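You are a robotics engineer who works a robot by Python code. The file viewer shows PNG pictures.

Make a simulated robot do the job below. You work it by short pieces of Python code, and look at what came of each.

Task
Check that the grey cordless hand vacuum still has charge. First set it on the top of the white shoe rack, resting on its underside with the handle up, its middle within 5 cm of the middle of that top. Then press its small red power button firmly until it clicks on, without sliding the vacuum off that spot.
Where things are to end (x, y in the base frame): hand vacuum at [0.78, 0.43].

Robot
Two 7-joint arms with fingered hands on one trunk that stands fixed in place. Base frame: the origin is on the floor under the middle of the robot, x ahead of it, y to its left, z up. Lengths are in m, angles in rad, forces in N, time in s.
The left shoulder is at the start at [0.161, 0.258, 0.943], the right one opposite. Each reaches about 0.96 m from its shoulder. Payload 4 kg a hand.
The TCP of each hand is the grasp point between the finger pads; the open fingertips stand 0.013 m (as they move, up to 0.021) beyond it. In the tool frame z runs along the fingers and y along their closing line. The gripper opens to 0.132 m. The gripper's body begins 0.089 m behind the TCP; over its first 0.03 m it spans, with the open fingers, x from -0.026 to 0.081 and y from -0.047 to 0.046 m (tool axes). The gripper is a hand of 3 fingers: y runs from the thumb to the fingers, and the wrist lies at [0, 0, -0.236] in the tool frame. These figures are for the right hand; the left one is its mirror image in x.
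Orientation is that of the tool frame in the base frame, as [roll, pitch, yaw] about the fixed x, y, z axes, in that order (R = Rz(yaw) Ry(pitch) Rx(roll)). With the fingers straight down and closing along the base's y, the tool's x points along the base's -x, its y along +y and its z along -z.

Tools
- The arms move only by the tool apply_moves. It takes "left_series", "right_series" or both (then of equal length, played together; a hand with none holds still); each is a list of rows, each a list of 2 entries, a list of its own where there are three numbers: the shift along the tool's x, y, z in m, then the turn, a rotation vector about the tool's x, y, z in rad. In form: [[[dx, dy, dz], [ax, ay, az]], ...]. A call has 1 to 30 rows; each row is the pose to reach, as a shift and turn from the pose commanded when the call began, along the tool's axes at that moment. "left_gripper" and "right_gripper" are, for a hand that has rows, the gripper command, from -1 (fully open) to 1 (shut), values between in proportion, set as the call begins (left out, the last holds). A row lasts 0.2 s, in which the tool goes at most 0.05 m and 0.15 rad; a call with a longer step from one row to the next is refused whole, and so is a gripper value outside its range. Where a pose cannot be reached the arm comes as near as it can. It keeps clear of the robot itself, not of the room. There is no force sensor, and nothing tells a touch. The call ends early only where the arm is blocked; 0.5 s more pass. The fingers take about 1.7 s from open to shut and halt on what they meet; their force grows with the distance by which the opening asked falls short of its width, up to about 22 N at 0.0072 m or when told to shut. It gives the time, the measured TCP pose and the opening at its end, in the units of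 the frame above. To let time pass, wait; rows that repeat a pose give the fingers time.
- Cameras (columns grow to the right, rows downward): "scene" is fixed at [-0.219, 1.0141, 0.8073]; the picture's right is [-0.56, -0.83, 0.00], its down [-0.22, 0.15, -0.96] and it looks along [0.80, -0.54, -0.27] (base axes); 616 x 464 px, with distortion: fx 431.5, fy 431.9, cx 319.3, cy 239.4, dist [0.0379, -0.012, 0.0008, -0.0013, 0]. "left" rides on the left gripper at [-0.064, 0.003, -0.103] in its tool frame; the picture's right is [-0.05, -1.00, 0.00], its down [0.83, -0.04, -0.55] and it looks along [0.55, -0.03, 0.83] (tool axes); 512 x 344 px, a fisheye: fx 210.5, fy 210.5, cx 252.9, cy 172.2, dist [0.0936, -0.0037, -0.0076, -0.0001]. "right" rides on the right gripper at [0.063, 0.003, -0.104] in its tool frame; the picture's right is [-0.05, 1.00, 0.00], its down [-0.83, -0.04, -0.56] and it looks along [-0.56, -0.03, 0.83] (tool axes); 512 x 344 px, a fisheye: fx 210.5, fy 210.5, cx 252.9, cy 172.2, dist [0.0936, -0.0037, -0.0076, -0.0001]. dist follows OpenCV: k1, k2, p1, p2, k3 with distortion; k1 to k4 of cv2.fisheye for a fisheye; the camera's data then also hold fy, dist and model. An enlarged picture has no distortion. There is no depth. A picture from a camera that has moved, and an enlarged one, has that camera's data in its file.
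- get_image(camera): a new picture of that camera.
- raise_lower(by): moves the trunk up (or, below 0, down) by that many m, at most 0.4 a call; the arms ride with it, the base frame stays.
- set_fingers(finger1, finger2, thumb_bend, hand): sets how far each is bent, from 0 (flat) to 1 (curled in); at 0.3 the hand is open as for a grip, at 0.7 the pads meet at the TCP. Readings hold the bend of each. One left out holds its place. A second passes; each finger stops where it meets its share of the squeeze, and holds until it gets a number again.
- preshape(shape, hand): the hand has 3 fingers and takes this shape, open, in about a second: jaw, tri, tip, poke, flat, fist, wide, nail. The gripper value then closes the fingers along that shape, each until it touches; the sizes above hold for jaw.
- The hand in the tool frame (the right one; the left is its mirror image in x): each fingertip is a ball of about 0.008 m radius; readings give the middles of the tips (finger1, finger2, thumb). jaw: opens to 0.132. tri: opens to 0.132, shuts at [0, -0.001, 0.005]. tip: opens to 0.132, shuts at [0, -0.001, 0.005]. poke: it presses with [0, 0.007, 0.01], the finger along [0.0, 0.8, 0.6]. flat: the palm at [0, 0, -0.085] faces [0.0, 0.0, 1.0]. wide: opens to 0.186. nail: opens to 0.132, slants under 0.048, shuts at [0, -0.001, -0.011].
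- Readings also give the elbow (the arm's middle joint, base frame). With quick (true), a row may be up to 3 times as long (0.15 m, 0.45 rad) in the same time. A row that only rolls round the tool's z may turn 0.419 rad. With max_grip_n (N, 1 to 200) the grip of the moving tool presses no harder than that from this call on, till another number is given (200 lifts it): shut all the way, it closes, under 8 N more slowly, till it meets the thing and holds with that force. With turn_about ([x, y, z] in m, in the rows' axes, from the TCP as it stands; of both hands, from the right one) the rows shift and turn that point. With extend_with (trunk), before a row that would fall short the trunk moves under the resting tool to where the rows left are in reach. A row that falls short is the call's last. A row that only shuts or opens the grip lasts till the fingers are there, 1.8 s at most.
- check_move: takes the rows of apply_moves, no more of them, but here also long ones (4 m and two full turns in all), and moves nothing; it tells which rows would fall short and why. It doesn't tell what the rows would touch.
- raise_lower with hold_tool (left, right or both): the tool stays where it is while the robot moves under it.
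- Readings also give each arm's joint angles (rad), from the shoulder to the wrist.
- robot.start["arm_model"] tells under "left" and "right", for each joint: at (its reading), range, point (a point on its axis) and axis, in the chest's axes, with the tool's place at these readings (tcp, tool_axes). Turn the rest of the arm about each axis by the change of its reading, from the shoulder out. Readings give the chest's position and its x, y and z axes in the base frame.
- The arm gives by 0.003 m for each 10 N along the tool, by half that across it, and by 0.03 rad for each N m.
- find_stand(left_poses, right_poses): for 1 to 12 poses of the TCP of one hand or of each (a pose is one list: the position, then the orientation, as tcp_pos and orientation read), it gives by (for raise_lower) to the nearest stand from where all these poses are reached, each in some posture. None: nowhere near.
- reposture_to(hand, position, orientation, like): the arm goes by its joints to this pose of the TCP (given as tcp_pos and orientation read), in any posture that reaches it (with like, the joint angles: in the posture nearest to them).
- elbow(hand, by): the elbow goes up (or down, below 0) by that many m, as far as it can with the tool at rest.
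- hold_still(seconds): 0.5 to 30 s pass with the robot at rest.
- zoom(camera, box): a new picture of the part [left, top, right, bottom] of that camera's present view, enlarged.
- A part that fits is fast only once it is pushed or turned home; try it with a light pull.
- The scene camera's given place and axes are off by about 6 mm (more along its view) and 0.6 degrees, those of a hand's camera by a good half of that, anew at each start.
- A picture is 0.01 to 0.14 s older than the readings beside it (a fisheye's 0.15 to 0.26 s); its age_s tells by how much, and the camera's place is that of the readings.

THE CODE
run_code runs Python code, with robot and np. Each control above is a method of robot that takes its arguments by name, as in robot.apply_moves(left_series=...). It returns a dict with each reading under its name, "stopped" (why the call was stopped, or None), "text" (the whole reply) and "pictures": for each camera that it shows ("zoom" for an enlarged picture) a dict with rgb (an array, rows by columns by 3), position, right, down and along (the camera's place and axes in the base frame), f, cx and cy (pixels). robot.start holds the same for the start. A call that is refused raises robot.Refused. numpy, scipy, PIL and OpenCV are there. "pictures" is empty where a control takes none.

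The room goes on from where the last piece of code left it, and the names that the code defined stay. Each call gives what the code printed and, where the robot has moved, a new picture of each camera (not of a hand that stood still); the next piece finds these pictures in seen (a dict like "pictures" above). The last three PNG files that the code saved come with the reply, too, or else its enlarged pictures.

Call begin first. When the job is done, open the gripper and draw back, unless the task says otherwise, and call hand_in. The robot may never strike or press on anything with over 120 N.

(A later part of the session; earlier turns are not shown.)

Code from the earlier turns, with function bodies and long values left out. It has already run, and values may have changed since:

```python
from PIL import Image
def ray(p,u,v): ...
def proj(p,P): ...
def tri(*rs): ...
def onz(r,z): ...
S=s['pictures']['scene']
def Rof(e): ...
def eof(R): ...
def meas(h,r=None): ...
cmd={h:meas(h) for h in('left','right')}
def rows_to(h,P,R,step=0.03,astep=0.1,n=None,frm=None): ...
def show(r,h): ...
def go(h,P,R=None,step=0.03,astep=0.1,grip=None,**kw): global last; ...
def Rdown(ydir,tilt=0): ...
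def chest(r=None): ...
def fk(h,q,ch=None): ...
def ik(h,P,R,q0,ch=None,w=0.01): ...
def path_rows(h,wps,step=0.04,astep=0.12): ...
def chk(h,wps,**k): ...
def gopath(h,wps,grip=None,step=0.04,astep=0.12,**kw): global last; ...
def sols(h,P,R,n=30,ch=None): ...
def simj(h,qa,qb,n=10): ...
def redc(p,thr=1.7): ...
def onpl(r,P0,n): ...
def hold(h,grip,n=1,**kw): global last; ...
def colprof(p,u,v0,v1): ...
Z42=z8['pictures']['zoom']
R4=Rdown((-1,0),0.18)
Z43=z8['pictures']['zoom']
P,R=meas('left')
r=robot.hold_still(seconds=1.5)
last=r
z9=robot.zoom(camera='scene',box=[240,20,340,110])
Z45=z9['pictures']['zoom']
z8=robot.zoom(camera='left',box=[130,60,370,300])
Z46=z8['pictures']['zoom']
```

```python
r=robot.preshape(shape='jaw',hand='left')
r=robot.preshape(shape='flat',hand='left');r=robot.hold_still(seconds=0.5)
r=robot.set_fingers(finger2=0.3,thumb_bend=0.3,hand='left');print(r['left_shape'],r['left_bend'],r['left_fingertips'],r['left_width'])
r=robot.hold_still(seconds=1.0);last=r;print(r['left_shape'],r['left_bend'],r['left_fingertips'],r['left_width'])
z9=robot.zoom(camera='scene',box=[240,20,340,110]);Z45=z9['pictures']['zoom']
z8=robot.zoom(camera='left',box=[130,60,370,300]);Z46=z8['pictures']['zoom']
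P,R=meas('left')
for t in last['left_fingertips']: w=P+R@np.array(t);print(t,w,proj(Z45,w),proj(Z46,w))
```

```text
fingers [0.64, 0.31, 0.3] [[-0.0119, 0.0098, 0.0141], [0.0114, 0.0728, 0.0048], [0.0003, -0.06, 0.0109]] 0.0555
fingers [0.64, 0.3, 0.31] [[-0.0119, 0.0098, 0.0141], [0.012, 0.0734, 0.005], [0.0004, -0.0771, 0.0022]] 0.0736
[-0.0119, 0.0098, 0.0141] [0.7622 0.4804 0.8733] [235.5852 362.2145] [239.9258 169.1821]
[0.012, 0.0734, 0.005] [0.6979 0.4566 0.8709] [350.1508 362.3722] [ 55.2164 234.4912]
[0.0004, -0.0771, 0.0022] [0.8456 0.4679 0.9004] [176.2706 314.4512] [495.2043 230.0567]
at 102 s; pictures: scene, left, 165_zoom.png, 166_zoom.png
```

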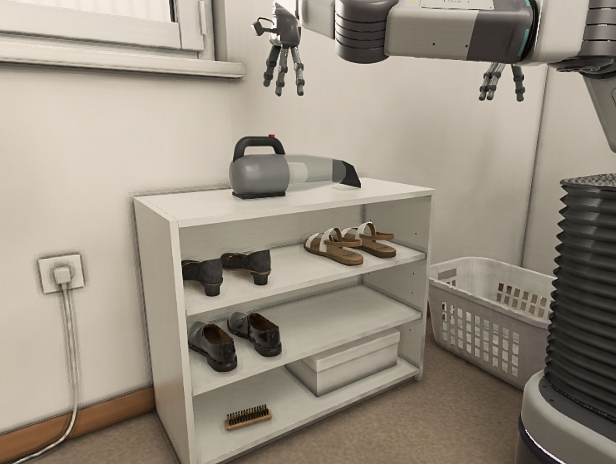

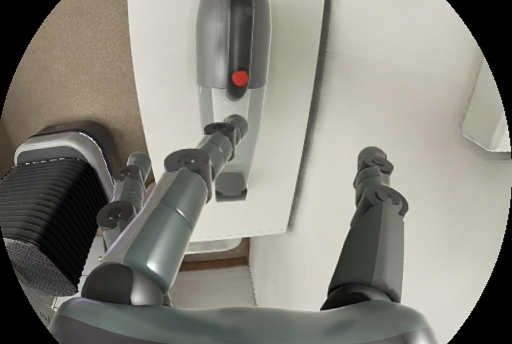

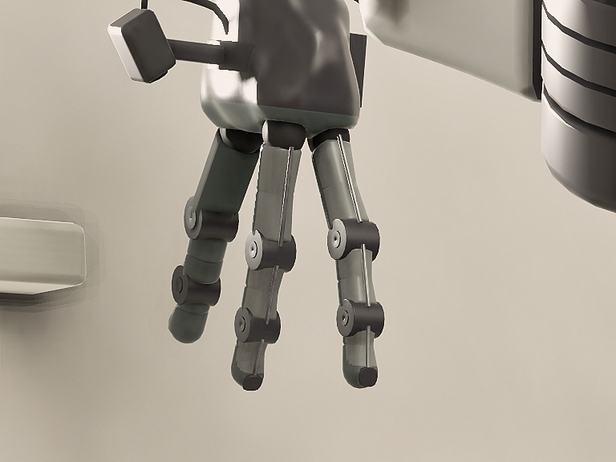

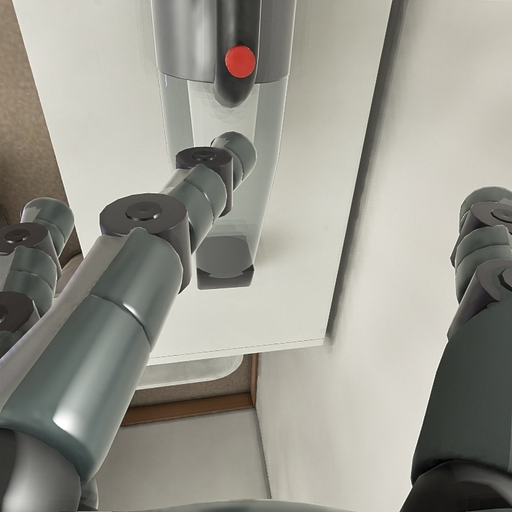

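```python
R5=Rdown((-1,0),0.02)
tip=np.array([-0.0119,0.0098,0.0141])
Bt=np.array([0.7762,0.494,0.769])
def tcp_for(T): return np.array(T)-R5@tip
wp=[(tcp_for(Bt+[0,0,0.05]),R5),(tcp_for(Bt+[0,0,0.008+0.015]),R5)]
t=chk('left',wp)
if t.startswith('every'):
    gopath('left',wp[:1],step=0.015,astep=0.04);gopath('left',wp[1:],step=0.007)
def look():
    a=robot.zoom(camera='left',box=[190,80,290,180])['pictures']['zoom']
    b=robot.zoom(camera='scene',box=[232,105,312,165])['pictures']['zoom']
    P,R=meas('left');w=P+R@np.array(last['left_fingertips'][0])
    print('tip',last['left_fingertips'][0],last['left_bend'],w,proj(a,w),proj(b,w))
    for z in (a,b):
        try: print(redc(z))
        except Exception as e: print('no red')
    return a,b
A1,B1=look()
print(tri(ray(Z42,*redc(Z42)[0]),ray(Z43,*redc(Z43)[0]),ray(A1,*redc(A1)[0])))
```

```text
3 every row is in reach
t 103.7 stopped None pos [0.7847, 0.4813, 0.8323] ori [-3.12, 0.001, -1.572] w 0.073 elbow [0.4191, 0.4804, 0.9625] q [2.068, 0.805, -1.1, 0.773, -1.923, 1.883, -0.093]
  err [-0.001  -0.0008 -0.001 ] [ 0.001  -0.0016 -0.0012]
t 104.9 stopped None pos [0.7838, 0.4829, 0.8069] ori [-3.12, 0.002, -1.572] w 0.073 elbow [0.4084, 0.4893, 0.9489] q [2.016, 0.829, -1.098, 0.813, -1.908, 1.843, -0.075]
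  err [-0.0019  0.0008  0.0006] [ 0.002  -0.0016 -0.0012]
tip [-0.0119, 0.0098, 0.0141] [0.64, 0.3, 0.31] [0.7743 0.4948 0.7926] [240.7396 284.8761] [288.648  155.6388]
(array([261.8142, 168.5412]), array([ 201,  135,  113,   92, 5575], dtype=int32))
(array([308.6774, 235.2194]), array([281, 225,  47,  23, 775], dtype=int32))
(array([0.7764, 0.5006, 0.7732]), [0.0012, 0.0017, 0.0028])
at 105 s; pictures: scene, left, 171_zoom.png, 172_zoom.png
```

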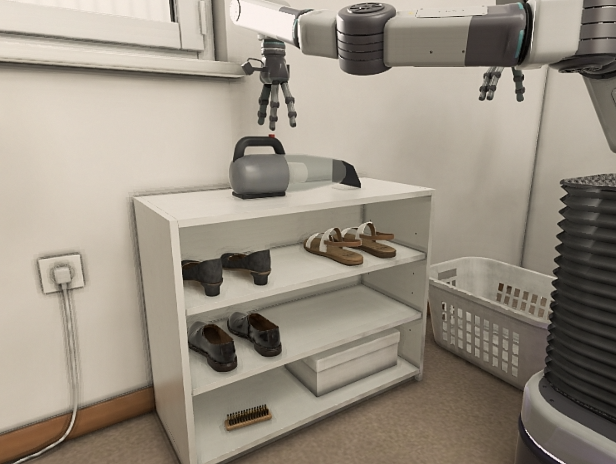

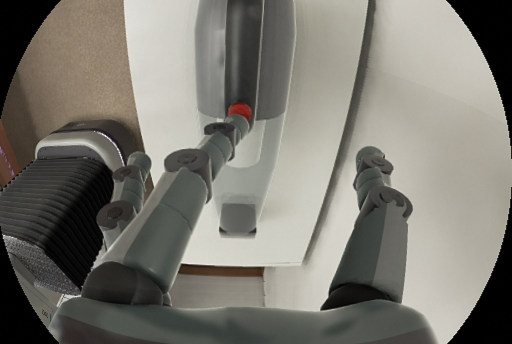

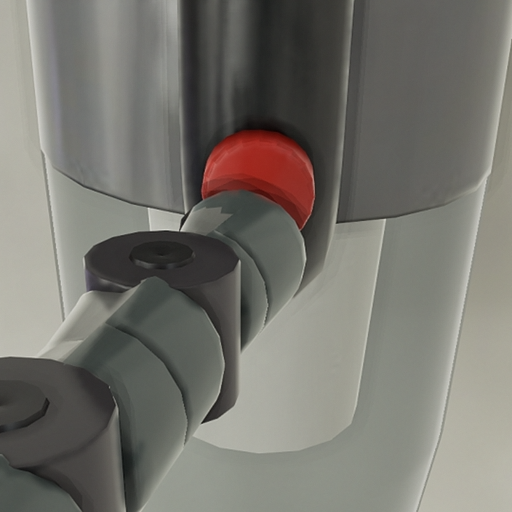

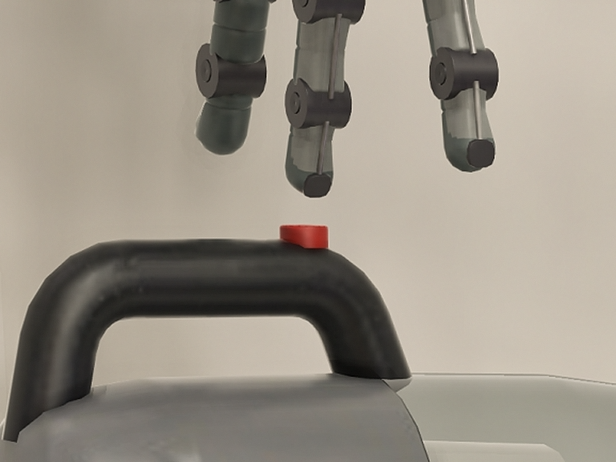

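```python
P,R=meas('left');w=P+R@tip
b=onz(ray(A1,261.5,220),0.7737);print(b,w,b-w)
print('scene says tip is right of button by',(309-304)*0.338,'mm; hand cam says',1000*(w-b)@np.array([-0.463,-0.886,0]))
d=b-w;d[2]=0
P1=cmd['left'][0]+d+np.array([0,0,-0.008]);print(P1)
gopath('left',[(P1,R5)],step=0.003)
A2,B2=look()
full0=robot.zoom(camera='scene',box=[220,120,370,210])['pictures']['zoom']
```

```text
[0.7763 0.4965 0.7737] [0.7743 0.4948 0.7926] [ 0.002   0.0017 -0.0189]
scene says tip is right of button by 1.6900000000000002 mm; hand cam says 2.4294628517637875
[0.7877 0.4838 0.7983]
t 105.9 stopped None pos [0.7878, 0.4828, 0.7976] ori [-3.119, 0.005, -1.573] w 0.073 elbow [0.4134, 0.4884, 0.9495] q [2.005, 0.822, -1.1, 0.799, -1.909, 1.827, -0.082]
  err [ 0.0001 -0.001  -0.0007] [ 0.005  -0.0026 -0.0022]
tip [-0.0119, 0.0098, 0.0141] [0.64, 0.3, 0.31] [0.7783 0.4948 0.7833] [252.5698 289.0348] [283.8789 184.9984]
(array([237.6972, 181.7025]), array([ 184,  165,  115,   58, 1869], dtype=int32))
(array([308.2859, 235.1398]), array([281, 225,  47,  23, 787], dtype=int32))
at 106 s; pictures: scene, left, 175_zoom.png, 176_zoom.png, 177_zoom.png
```

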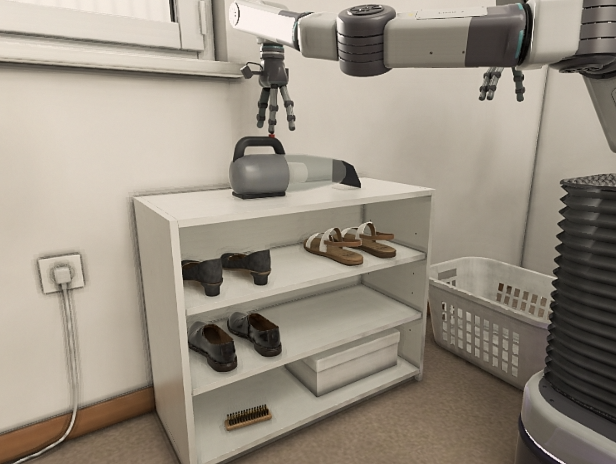

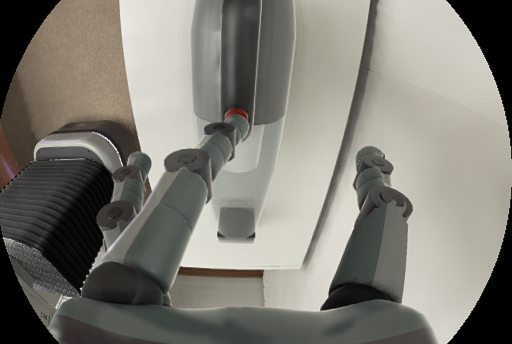

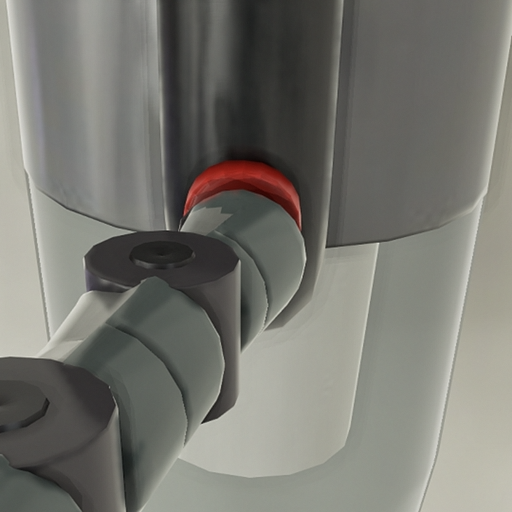

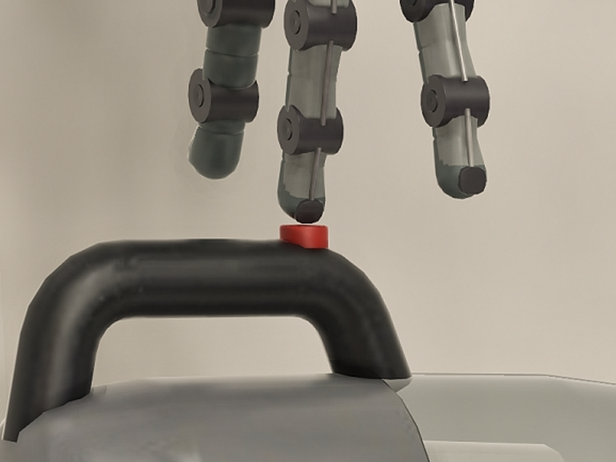

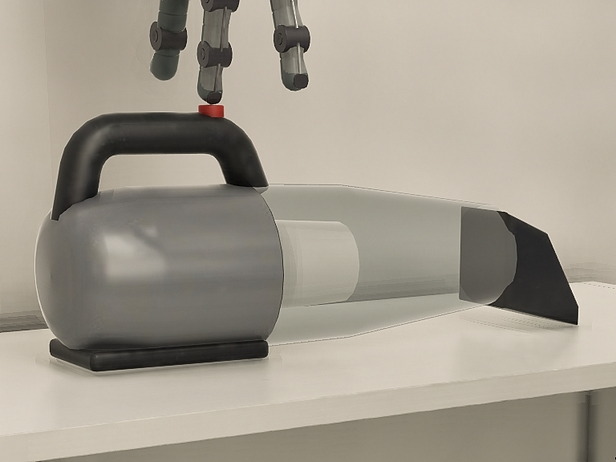

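```python
gopath('left',[(P1+[0,0,-0.005],R5)],step=0.0015)
A3,B3=look()
```

```text
t 106.8 stopped None pos [0.7883, 0.4844, 0.7948] ori [-3.119, 0.003, -1.573] w 0.0722 elbow [0.4154, 0.4905, 0.9444] q [2.0, 0.826, -1.1, 0.803, -1.909, 1.822, -0.082]
  err [0.0006 0.0006 0.0015] [ 0.003  -0.0026 -0.0022]
tip [-0.0125, 0.009, 0.0146] [0.64, 0.3, 0.31] [0.7797 0.497  0.78  ] [270.4213 281.2779] [276.3632 195.4851]
(array([232.6854, 190.0622]), array([ 179,  174,  118,   56, 1351], dtype=int32))
(array([309.2626, 239.1164]), array([281, 231,  47,  21, 636], dtype=int32))
at 107 s; pictures: scene, 180_zoom.png, 181_zoom.png
```

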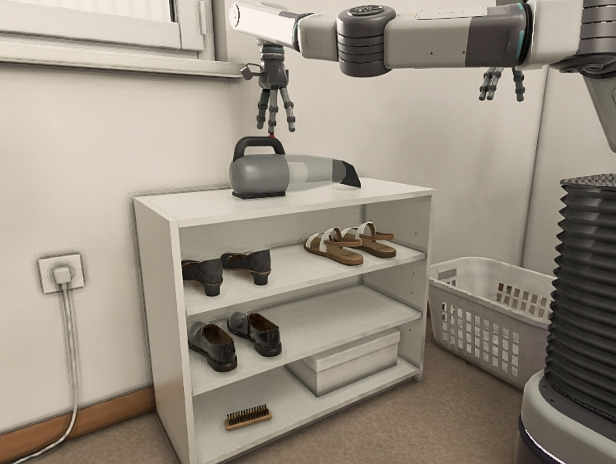

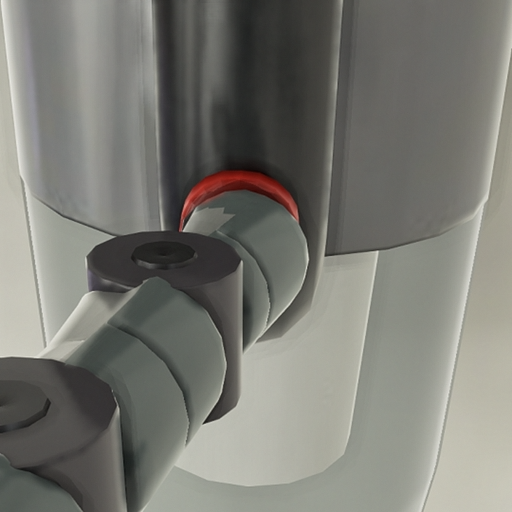

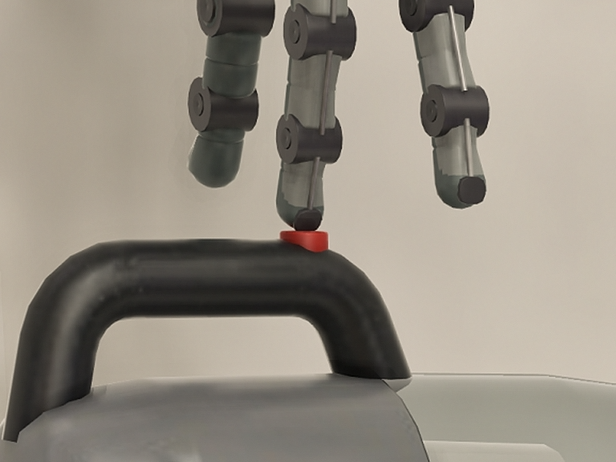

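```python
gopath('left',[(P1+[-0.0003,0,-0.008],R5)],step=0.0015)
A4,B4=look()
full1=robot.zoom(camera='scene',box=[220,120,370,210])['pictures']['zoom']
```

```text
t 107.7 stopped None pos [0.7878, 0.4843, 0.7945] ori [-3.121, 0.006, -1.575] w 0.0716 elbow [0.4147, 0.4865, 0.9416] q [1.998, 0.824, -1.101, 0.801, -1.911, 1.82, -0.084]
  err [0.0004 0.0005 0.0042] [ 0.006  -0.0006 -0.0042]
tip [-0.0125, 0.009, 0.0146] [0.65, 0.3, 0.31] [0.7792 0.4969 0.7798] [266.3091 276.9392] [277.2116 196.2923]
(array([209.0507, 193.2712]), array([184, 177,  71,  55, 612], dtype=int32))
(array([309.1762, 239.4519]), array([281, 231,  47,  21, 613], dtype=int32))
at 108 s; pictures: scene, 184_zoom.png, 185_zoom.png, 186_zoom.png
```

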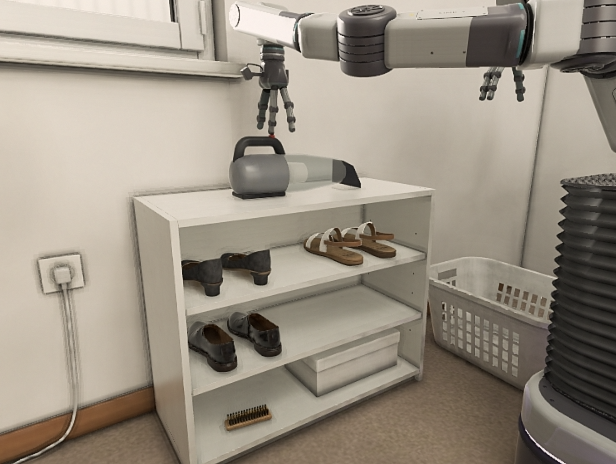

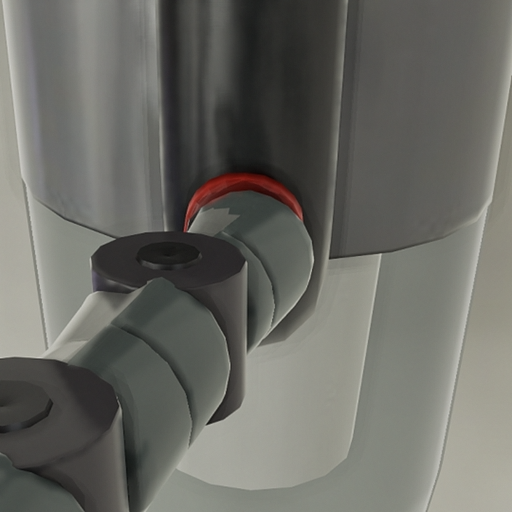

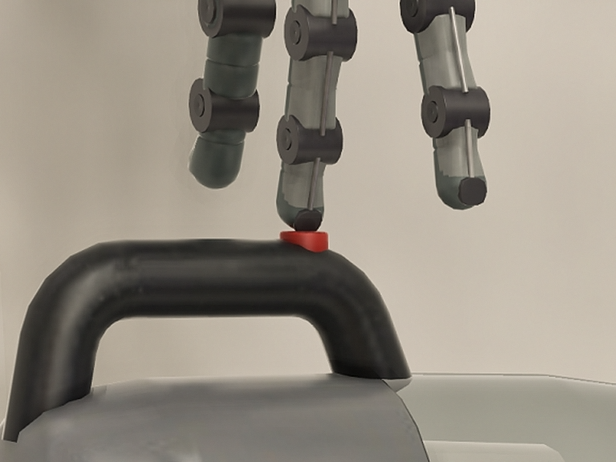

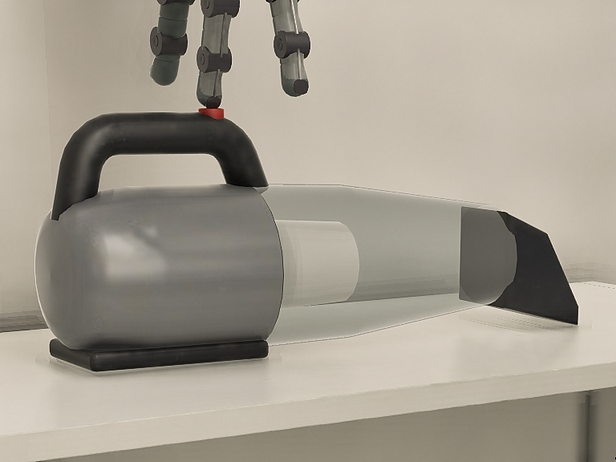

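```python
gopath('left',[(P1+[-0.0008,0,-0.012],R5)],step=0.0015)
A5,B5=look()
full2=robot.zoom(camera='scene',box=[220,120,370,210])['pictures']['zoom']
```

```text
t 108.5 stopped None pos [0.7853, 0.4823, 0.7956] ori [-3.119, 0.009, -1.574] w 0.0707 elbow [0.41, 0.4882, 0.9441] q [1.997, 0.826, -1.101, 0.806, -1.911, 1.82, -0.08]
  err [-0.0016 -0.0015  0.0093] [ 0.009  -0.0026 -0.0032]
tip [-0.0127, 0.007, 0.0142] [0.65, 0.3, 0.31] [0.7787 0.4952 0.7814] [260.3911 295.814 ] [282.6349 191.2797]
(array([239.0701, 194.0521]), array([194, 177, 117,  56, 941], dtype=int32))
(array([309.2063, 239.5132]), array([281, 231,  47,  21, 606], dtype=int32))
at 109 s; pictures: scene, 189_zoom.png, 190_zoom.png, 191_zoom.png
```

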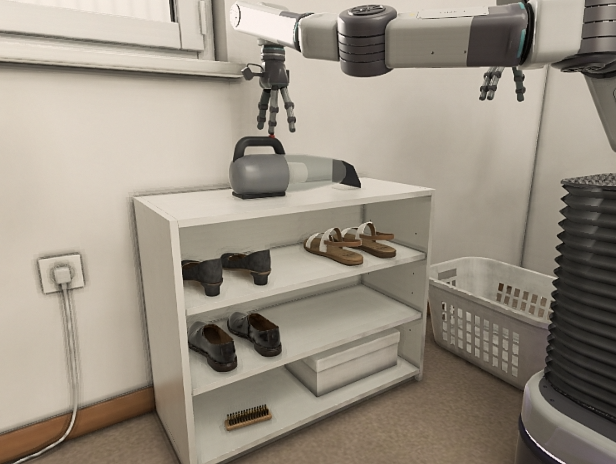

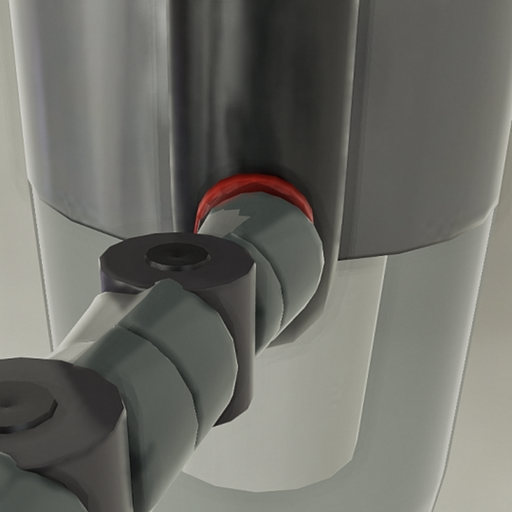

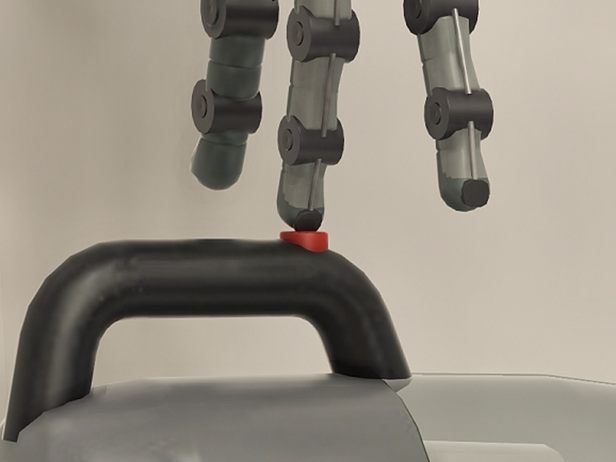

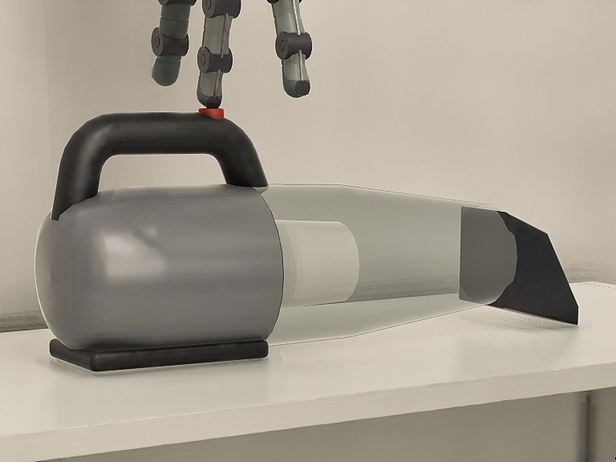

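```python
gopath('left',[(P1+[0,0,0.0],R5)],step=0.003)
gopath('left',[(P1+[0,0,0.03],R5)],step=0.01)
A6,B6=look()
full3=robot.zoom(camera='scene',box=[220,120,370,210])['pictures']['zoom']
```

```text
t 110.0 stopped None pos [0.7871, 0.4825, 0.8001] ori [-3.12, 0.003, -1.574] w 0.0722 elbow [0.4139, 0.4881, 0.9461] q [2.009, 0.824, -1.1, 0.801, -1.909, 1.829, -0.082]
  err [-0.0006 -0.0013  0.0018] [ 0.003  -0.0016 -0.0032]
t 111.1 stopped None pos [0.7881, 0.4838, 0.8272] ori [-3.12, 0.001, -1.574] w 0.0722 elbow [0.4197, 0.4846, 0.9634] q [2.065, 0.801, -1.101, 0.759, -1.925, 1.871, -0.103]
  err [ 0.0004  0.     -0.0011] [ 0.001  -0.0016 -0.0032]
tip [-0.0129, 0.0099, 0.0134] [0.64, 0.3, 0.31] [0.7785 0.4967 0.8136] [256.8657 284.1688] [275.2847  88.2128]
(array([245.6953, 159.0071]), array([ 195,  117,  102,   87, 6880], dtype=int32))
(array([308.9869, 235.2228]), array([281, 225,  47,  23, 763], dtype=int32))
at 111 s; pictures: scene, left, 195_zoom.png, 196_zoom.png, 197_zoom.png
```

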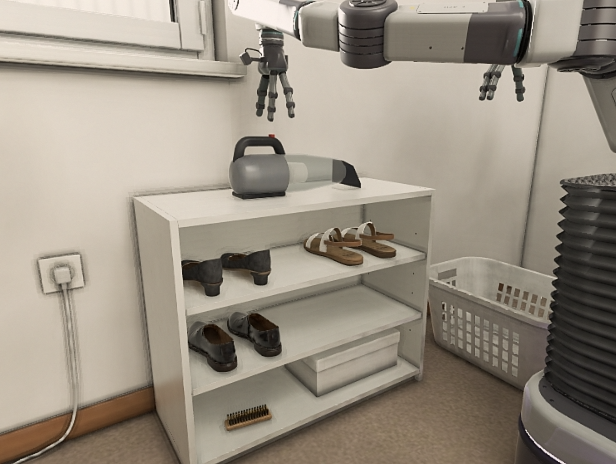

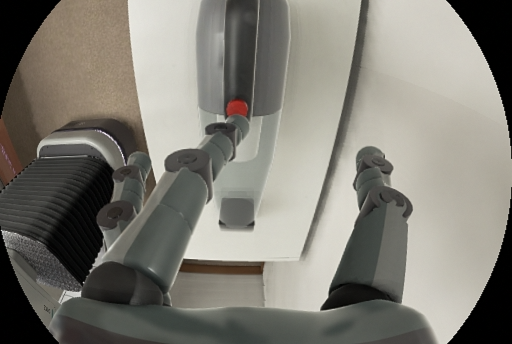

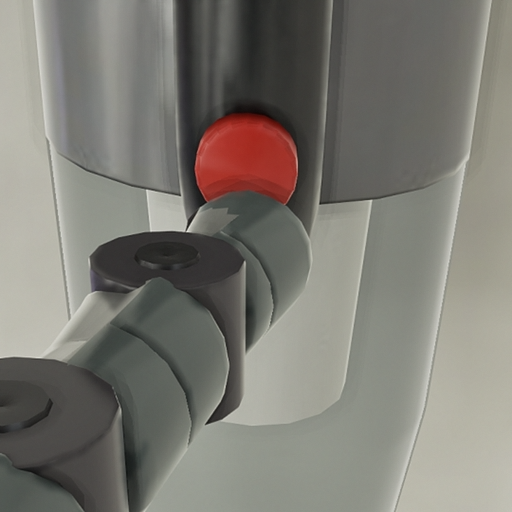

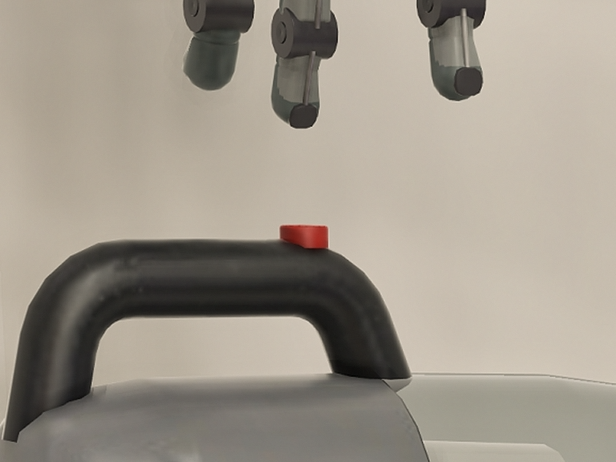

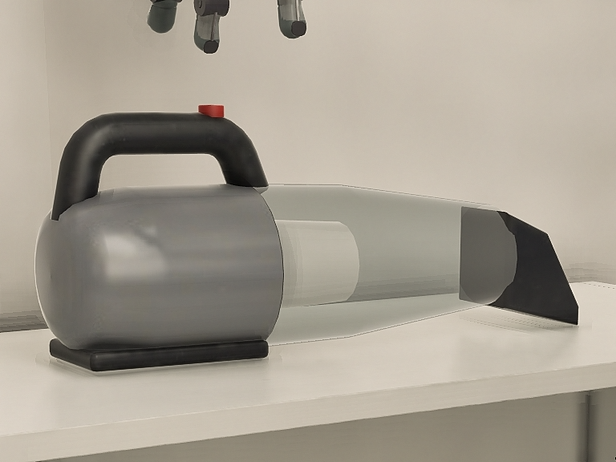

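```python
gopath('left',[([0.77,0.47,0.89],R4)],step=0.015,astep=0.04)
r=robot.preshape(shape='jaw',hand='left');last=r
hold('left',-1.0,2)
Z50=robot.zoom(camera='left',box=[130,0,390,260])['pictures']['zoom']
print('btn',onz(ray(Z50,*redc(Z50)[0]),0.769),'before',onz(ray(Z43,*redc(Z43)[0]),0.769))
Image.fromarray(np.hstack([Z43['rgb'],Z50['rgb']])).save('cmp.png')
d=np.abs(full3['rgb'].astype(int)-full0['rgb'].astype(int)).max(2)
Image.fromarray(np.clip(d*4,0,255).astype(np.uint8)).save('diff.png')
```

```text
t 112.5 stopped None pos [0.7698, 0.469, 0.8902] ori [-2.962, -0.002, -1.575] w 0.0722 elbow [0.3868, 0.5131, 0.9646] q [2.08, 0.929, -1.037, 1.025, -1.871, 1.862, 0.024]
  err [-0.0002 -0.001   0.0002] [-0.002   0.0004 -0.0042]
t 113.8 stopped None pos [0.7699, 0.4691, 0.8898] ori [-2.963, -0.001, -1.576] w 0.131 elbow [0.3868, 0.5131, 0.9646] q [2.08, 0.927, -1.037, 1.023, -1.871, 1.864, 0.024]
[0.3, 0.3, 0.31] [[-0.0118, 0.0738, 0.0045], [0.012, 0.0734, 0.005], [0.0003, -0.0754, 0.0041]]
btn [0.7765 0.4985 0.769 ] before [0.7768 0.4983 0.769 ]
at 114 s; pictures: scene, left, cmp.png, diff.png
```

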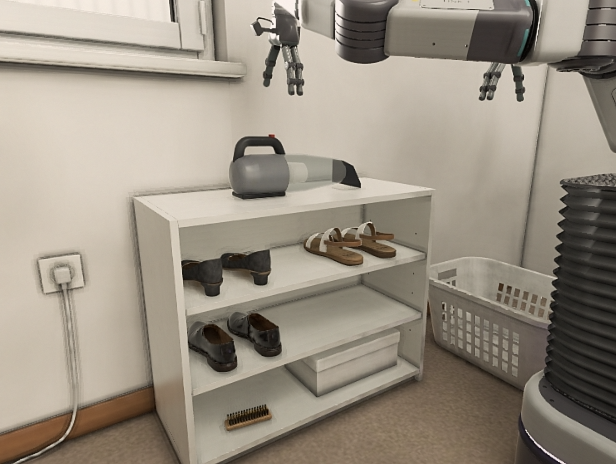

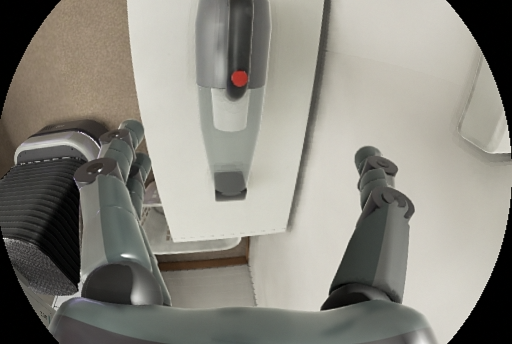

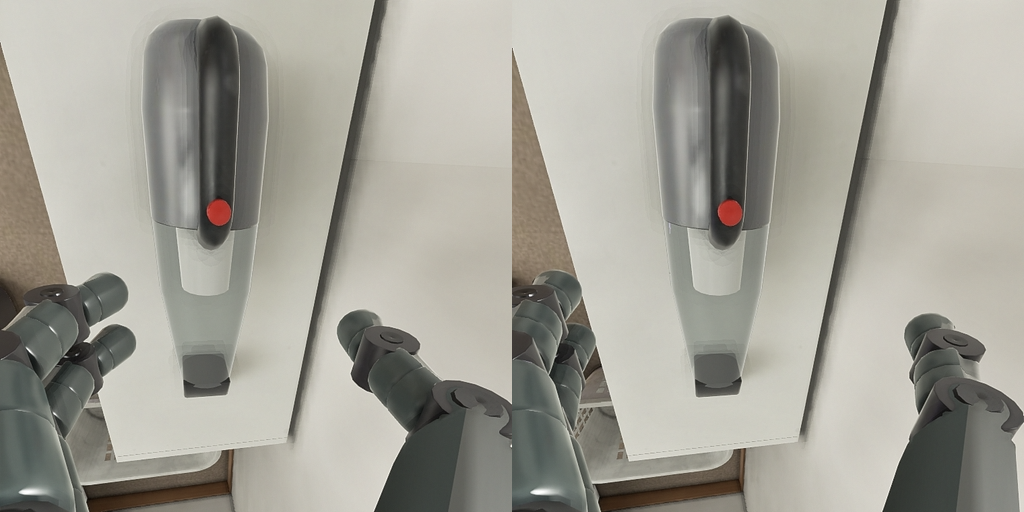

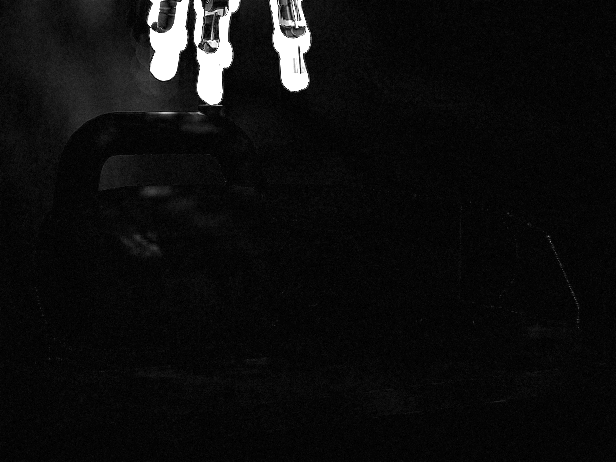

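```python
wp=[([0.50,0.48,0.89],R4)]
if chk('left',wp).startswith('every'): gopath('left',wp,step=0.025)
now=robot.get_image(camera='scene')['pictures']['scene']
Image.fromarray(np.hstack([S['rgb'],now['rgb']])).save('room.png')
```

```text
7 every row is in reach
t 116.5 stopped None pos [0.4997, 0.4775, 0.89] ori [-2.963, -0.002, -1.575] w 0.131 elbow [0.1351, 0.5977, 0.964] q [1.925, 1.726, -0.958, 1.939, -1.414, 1.834, 0.246]
  err [-0.0003 -0.0025  0.    ] [-0.002   0.0014 -0.0042]
at 116 s; pictures: scene, left, room.png
```

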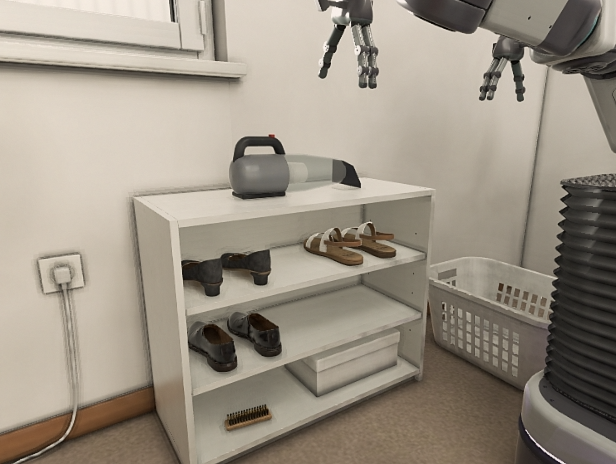

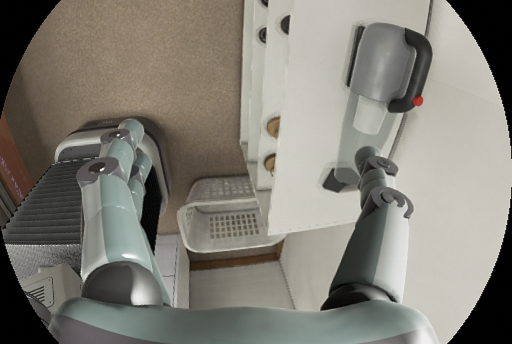

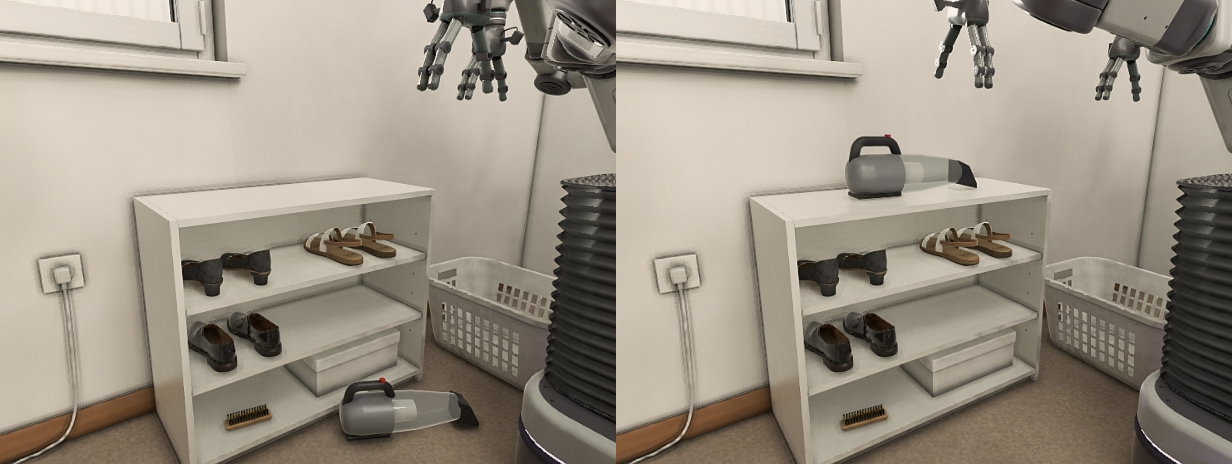

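Request:
hand_in()

```text
Handed in.
```

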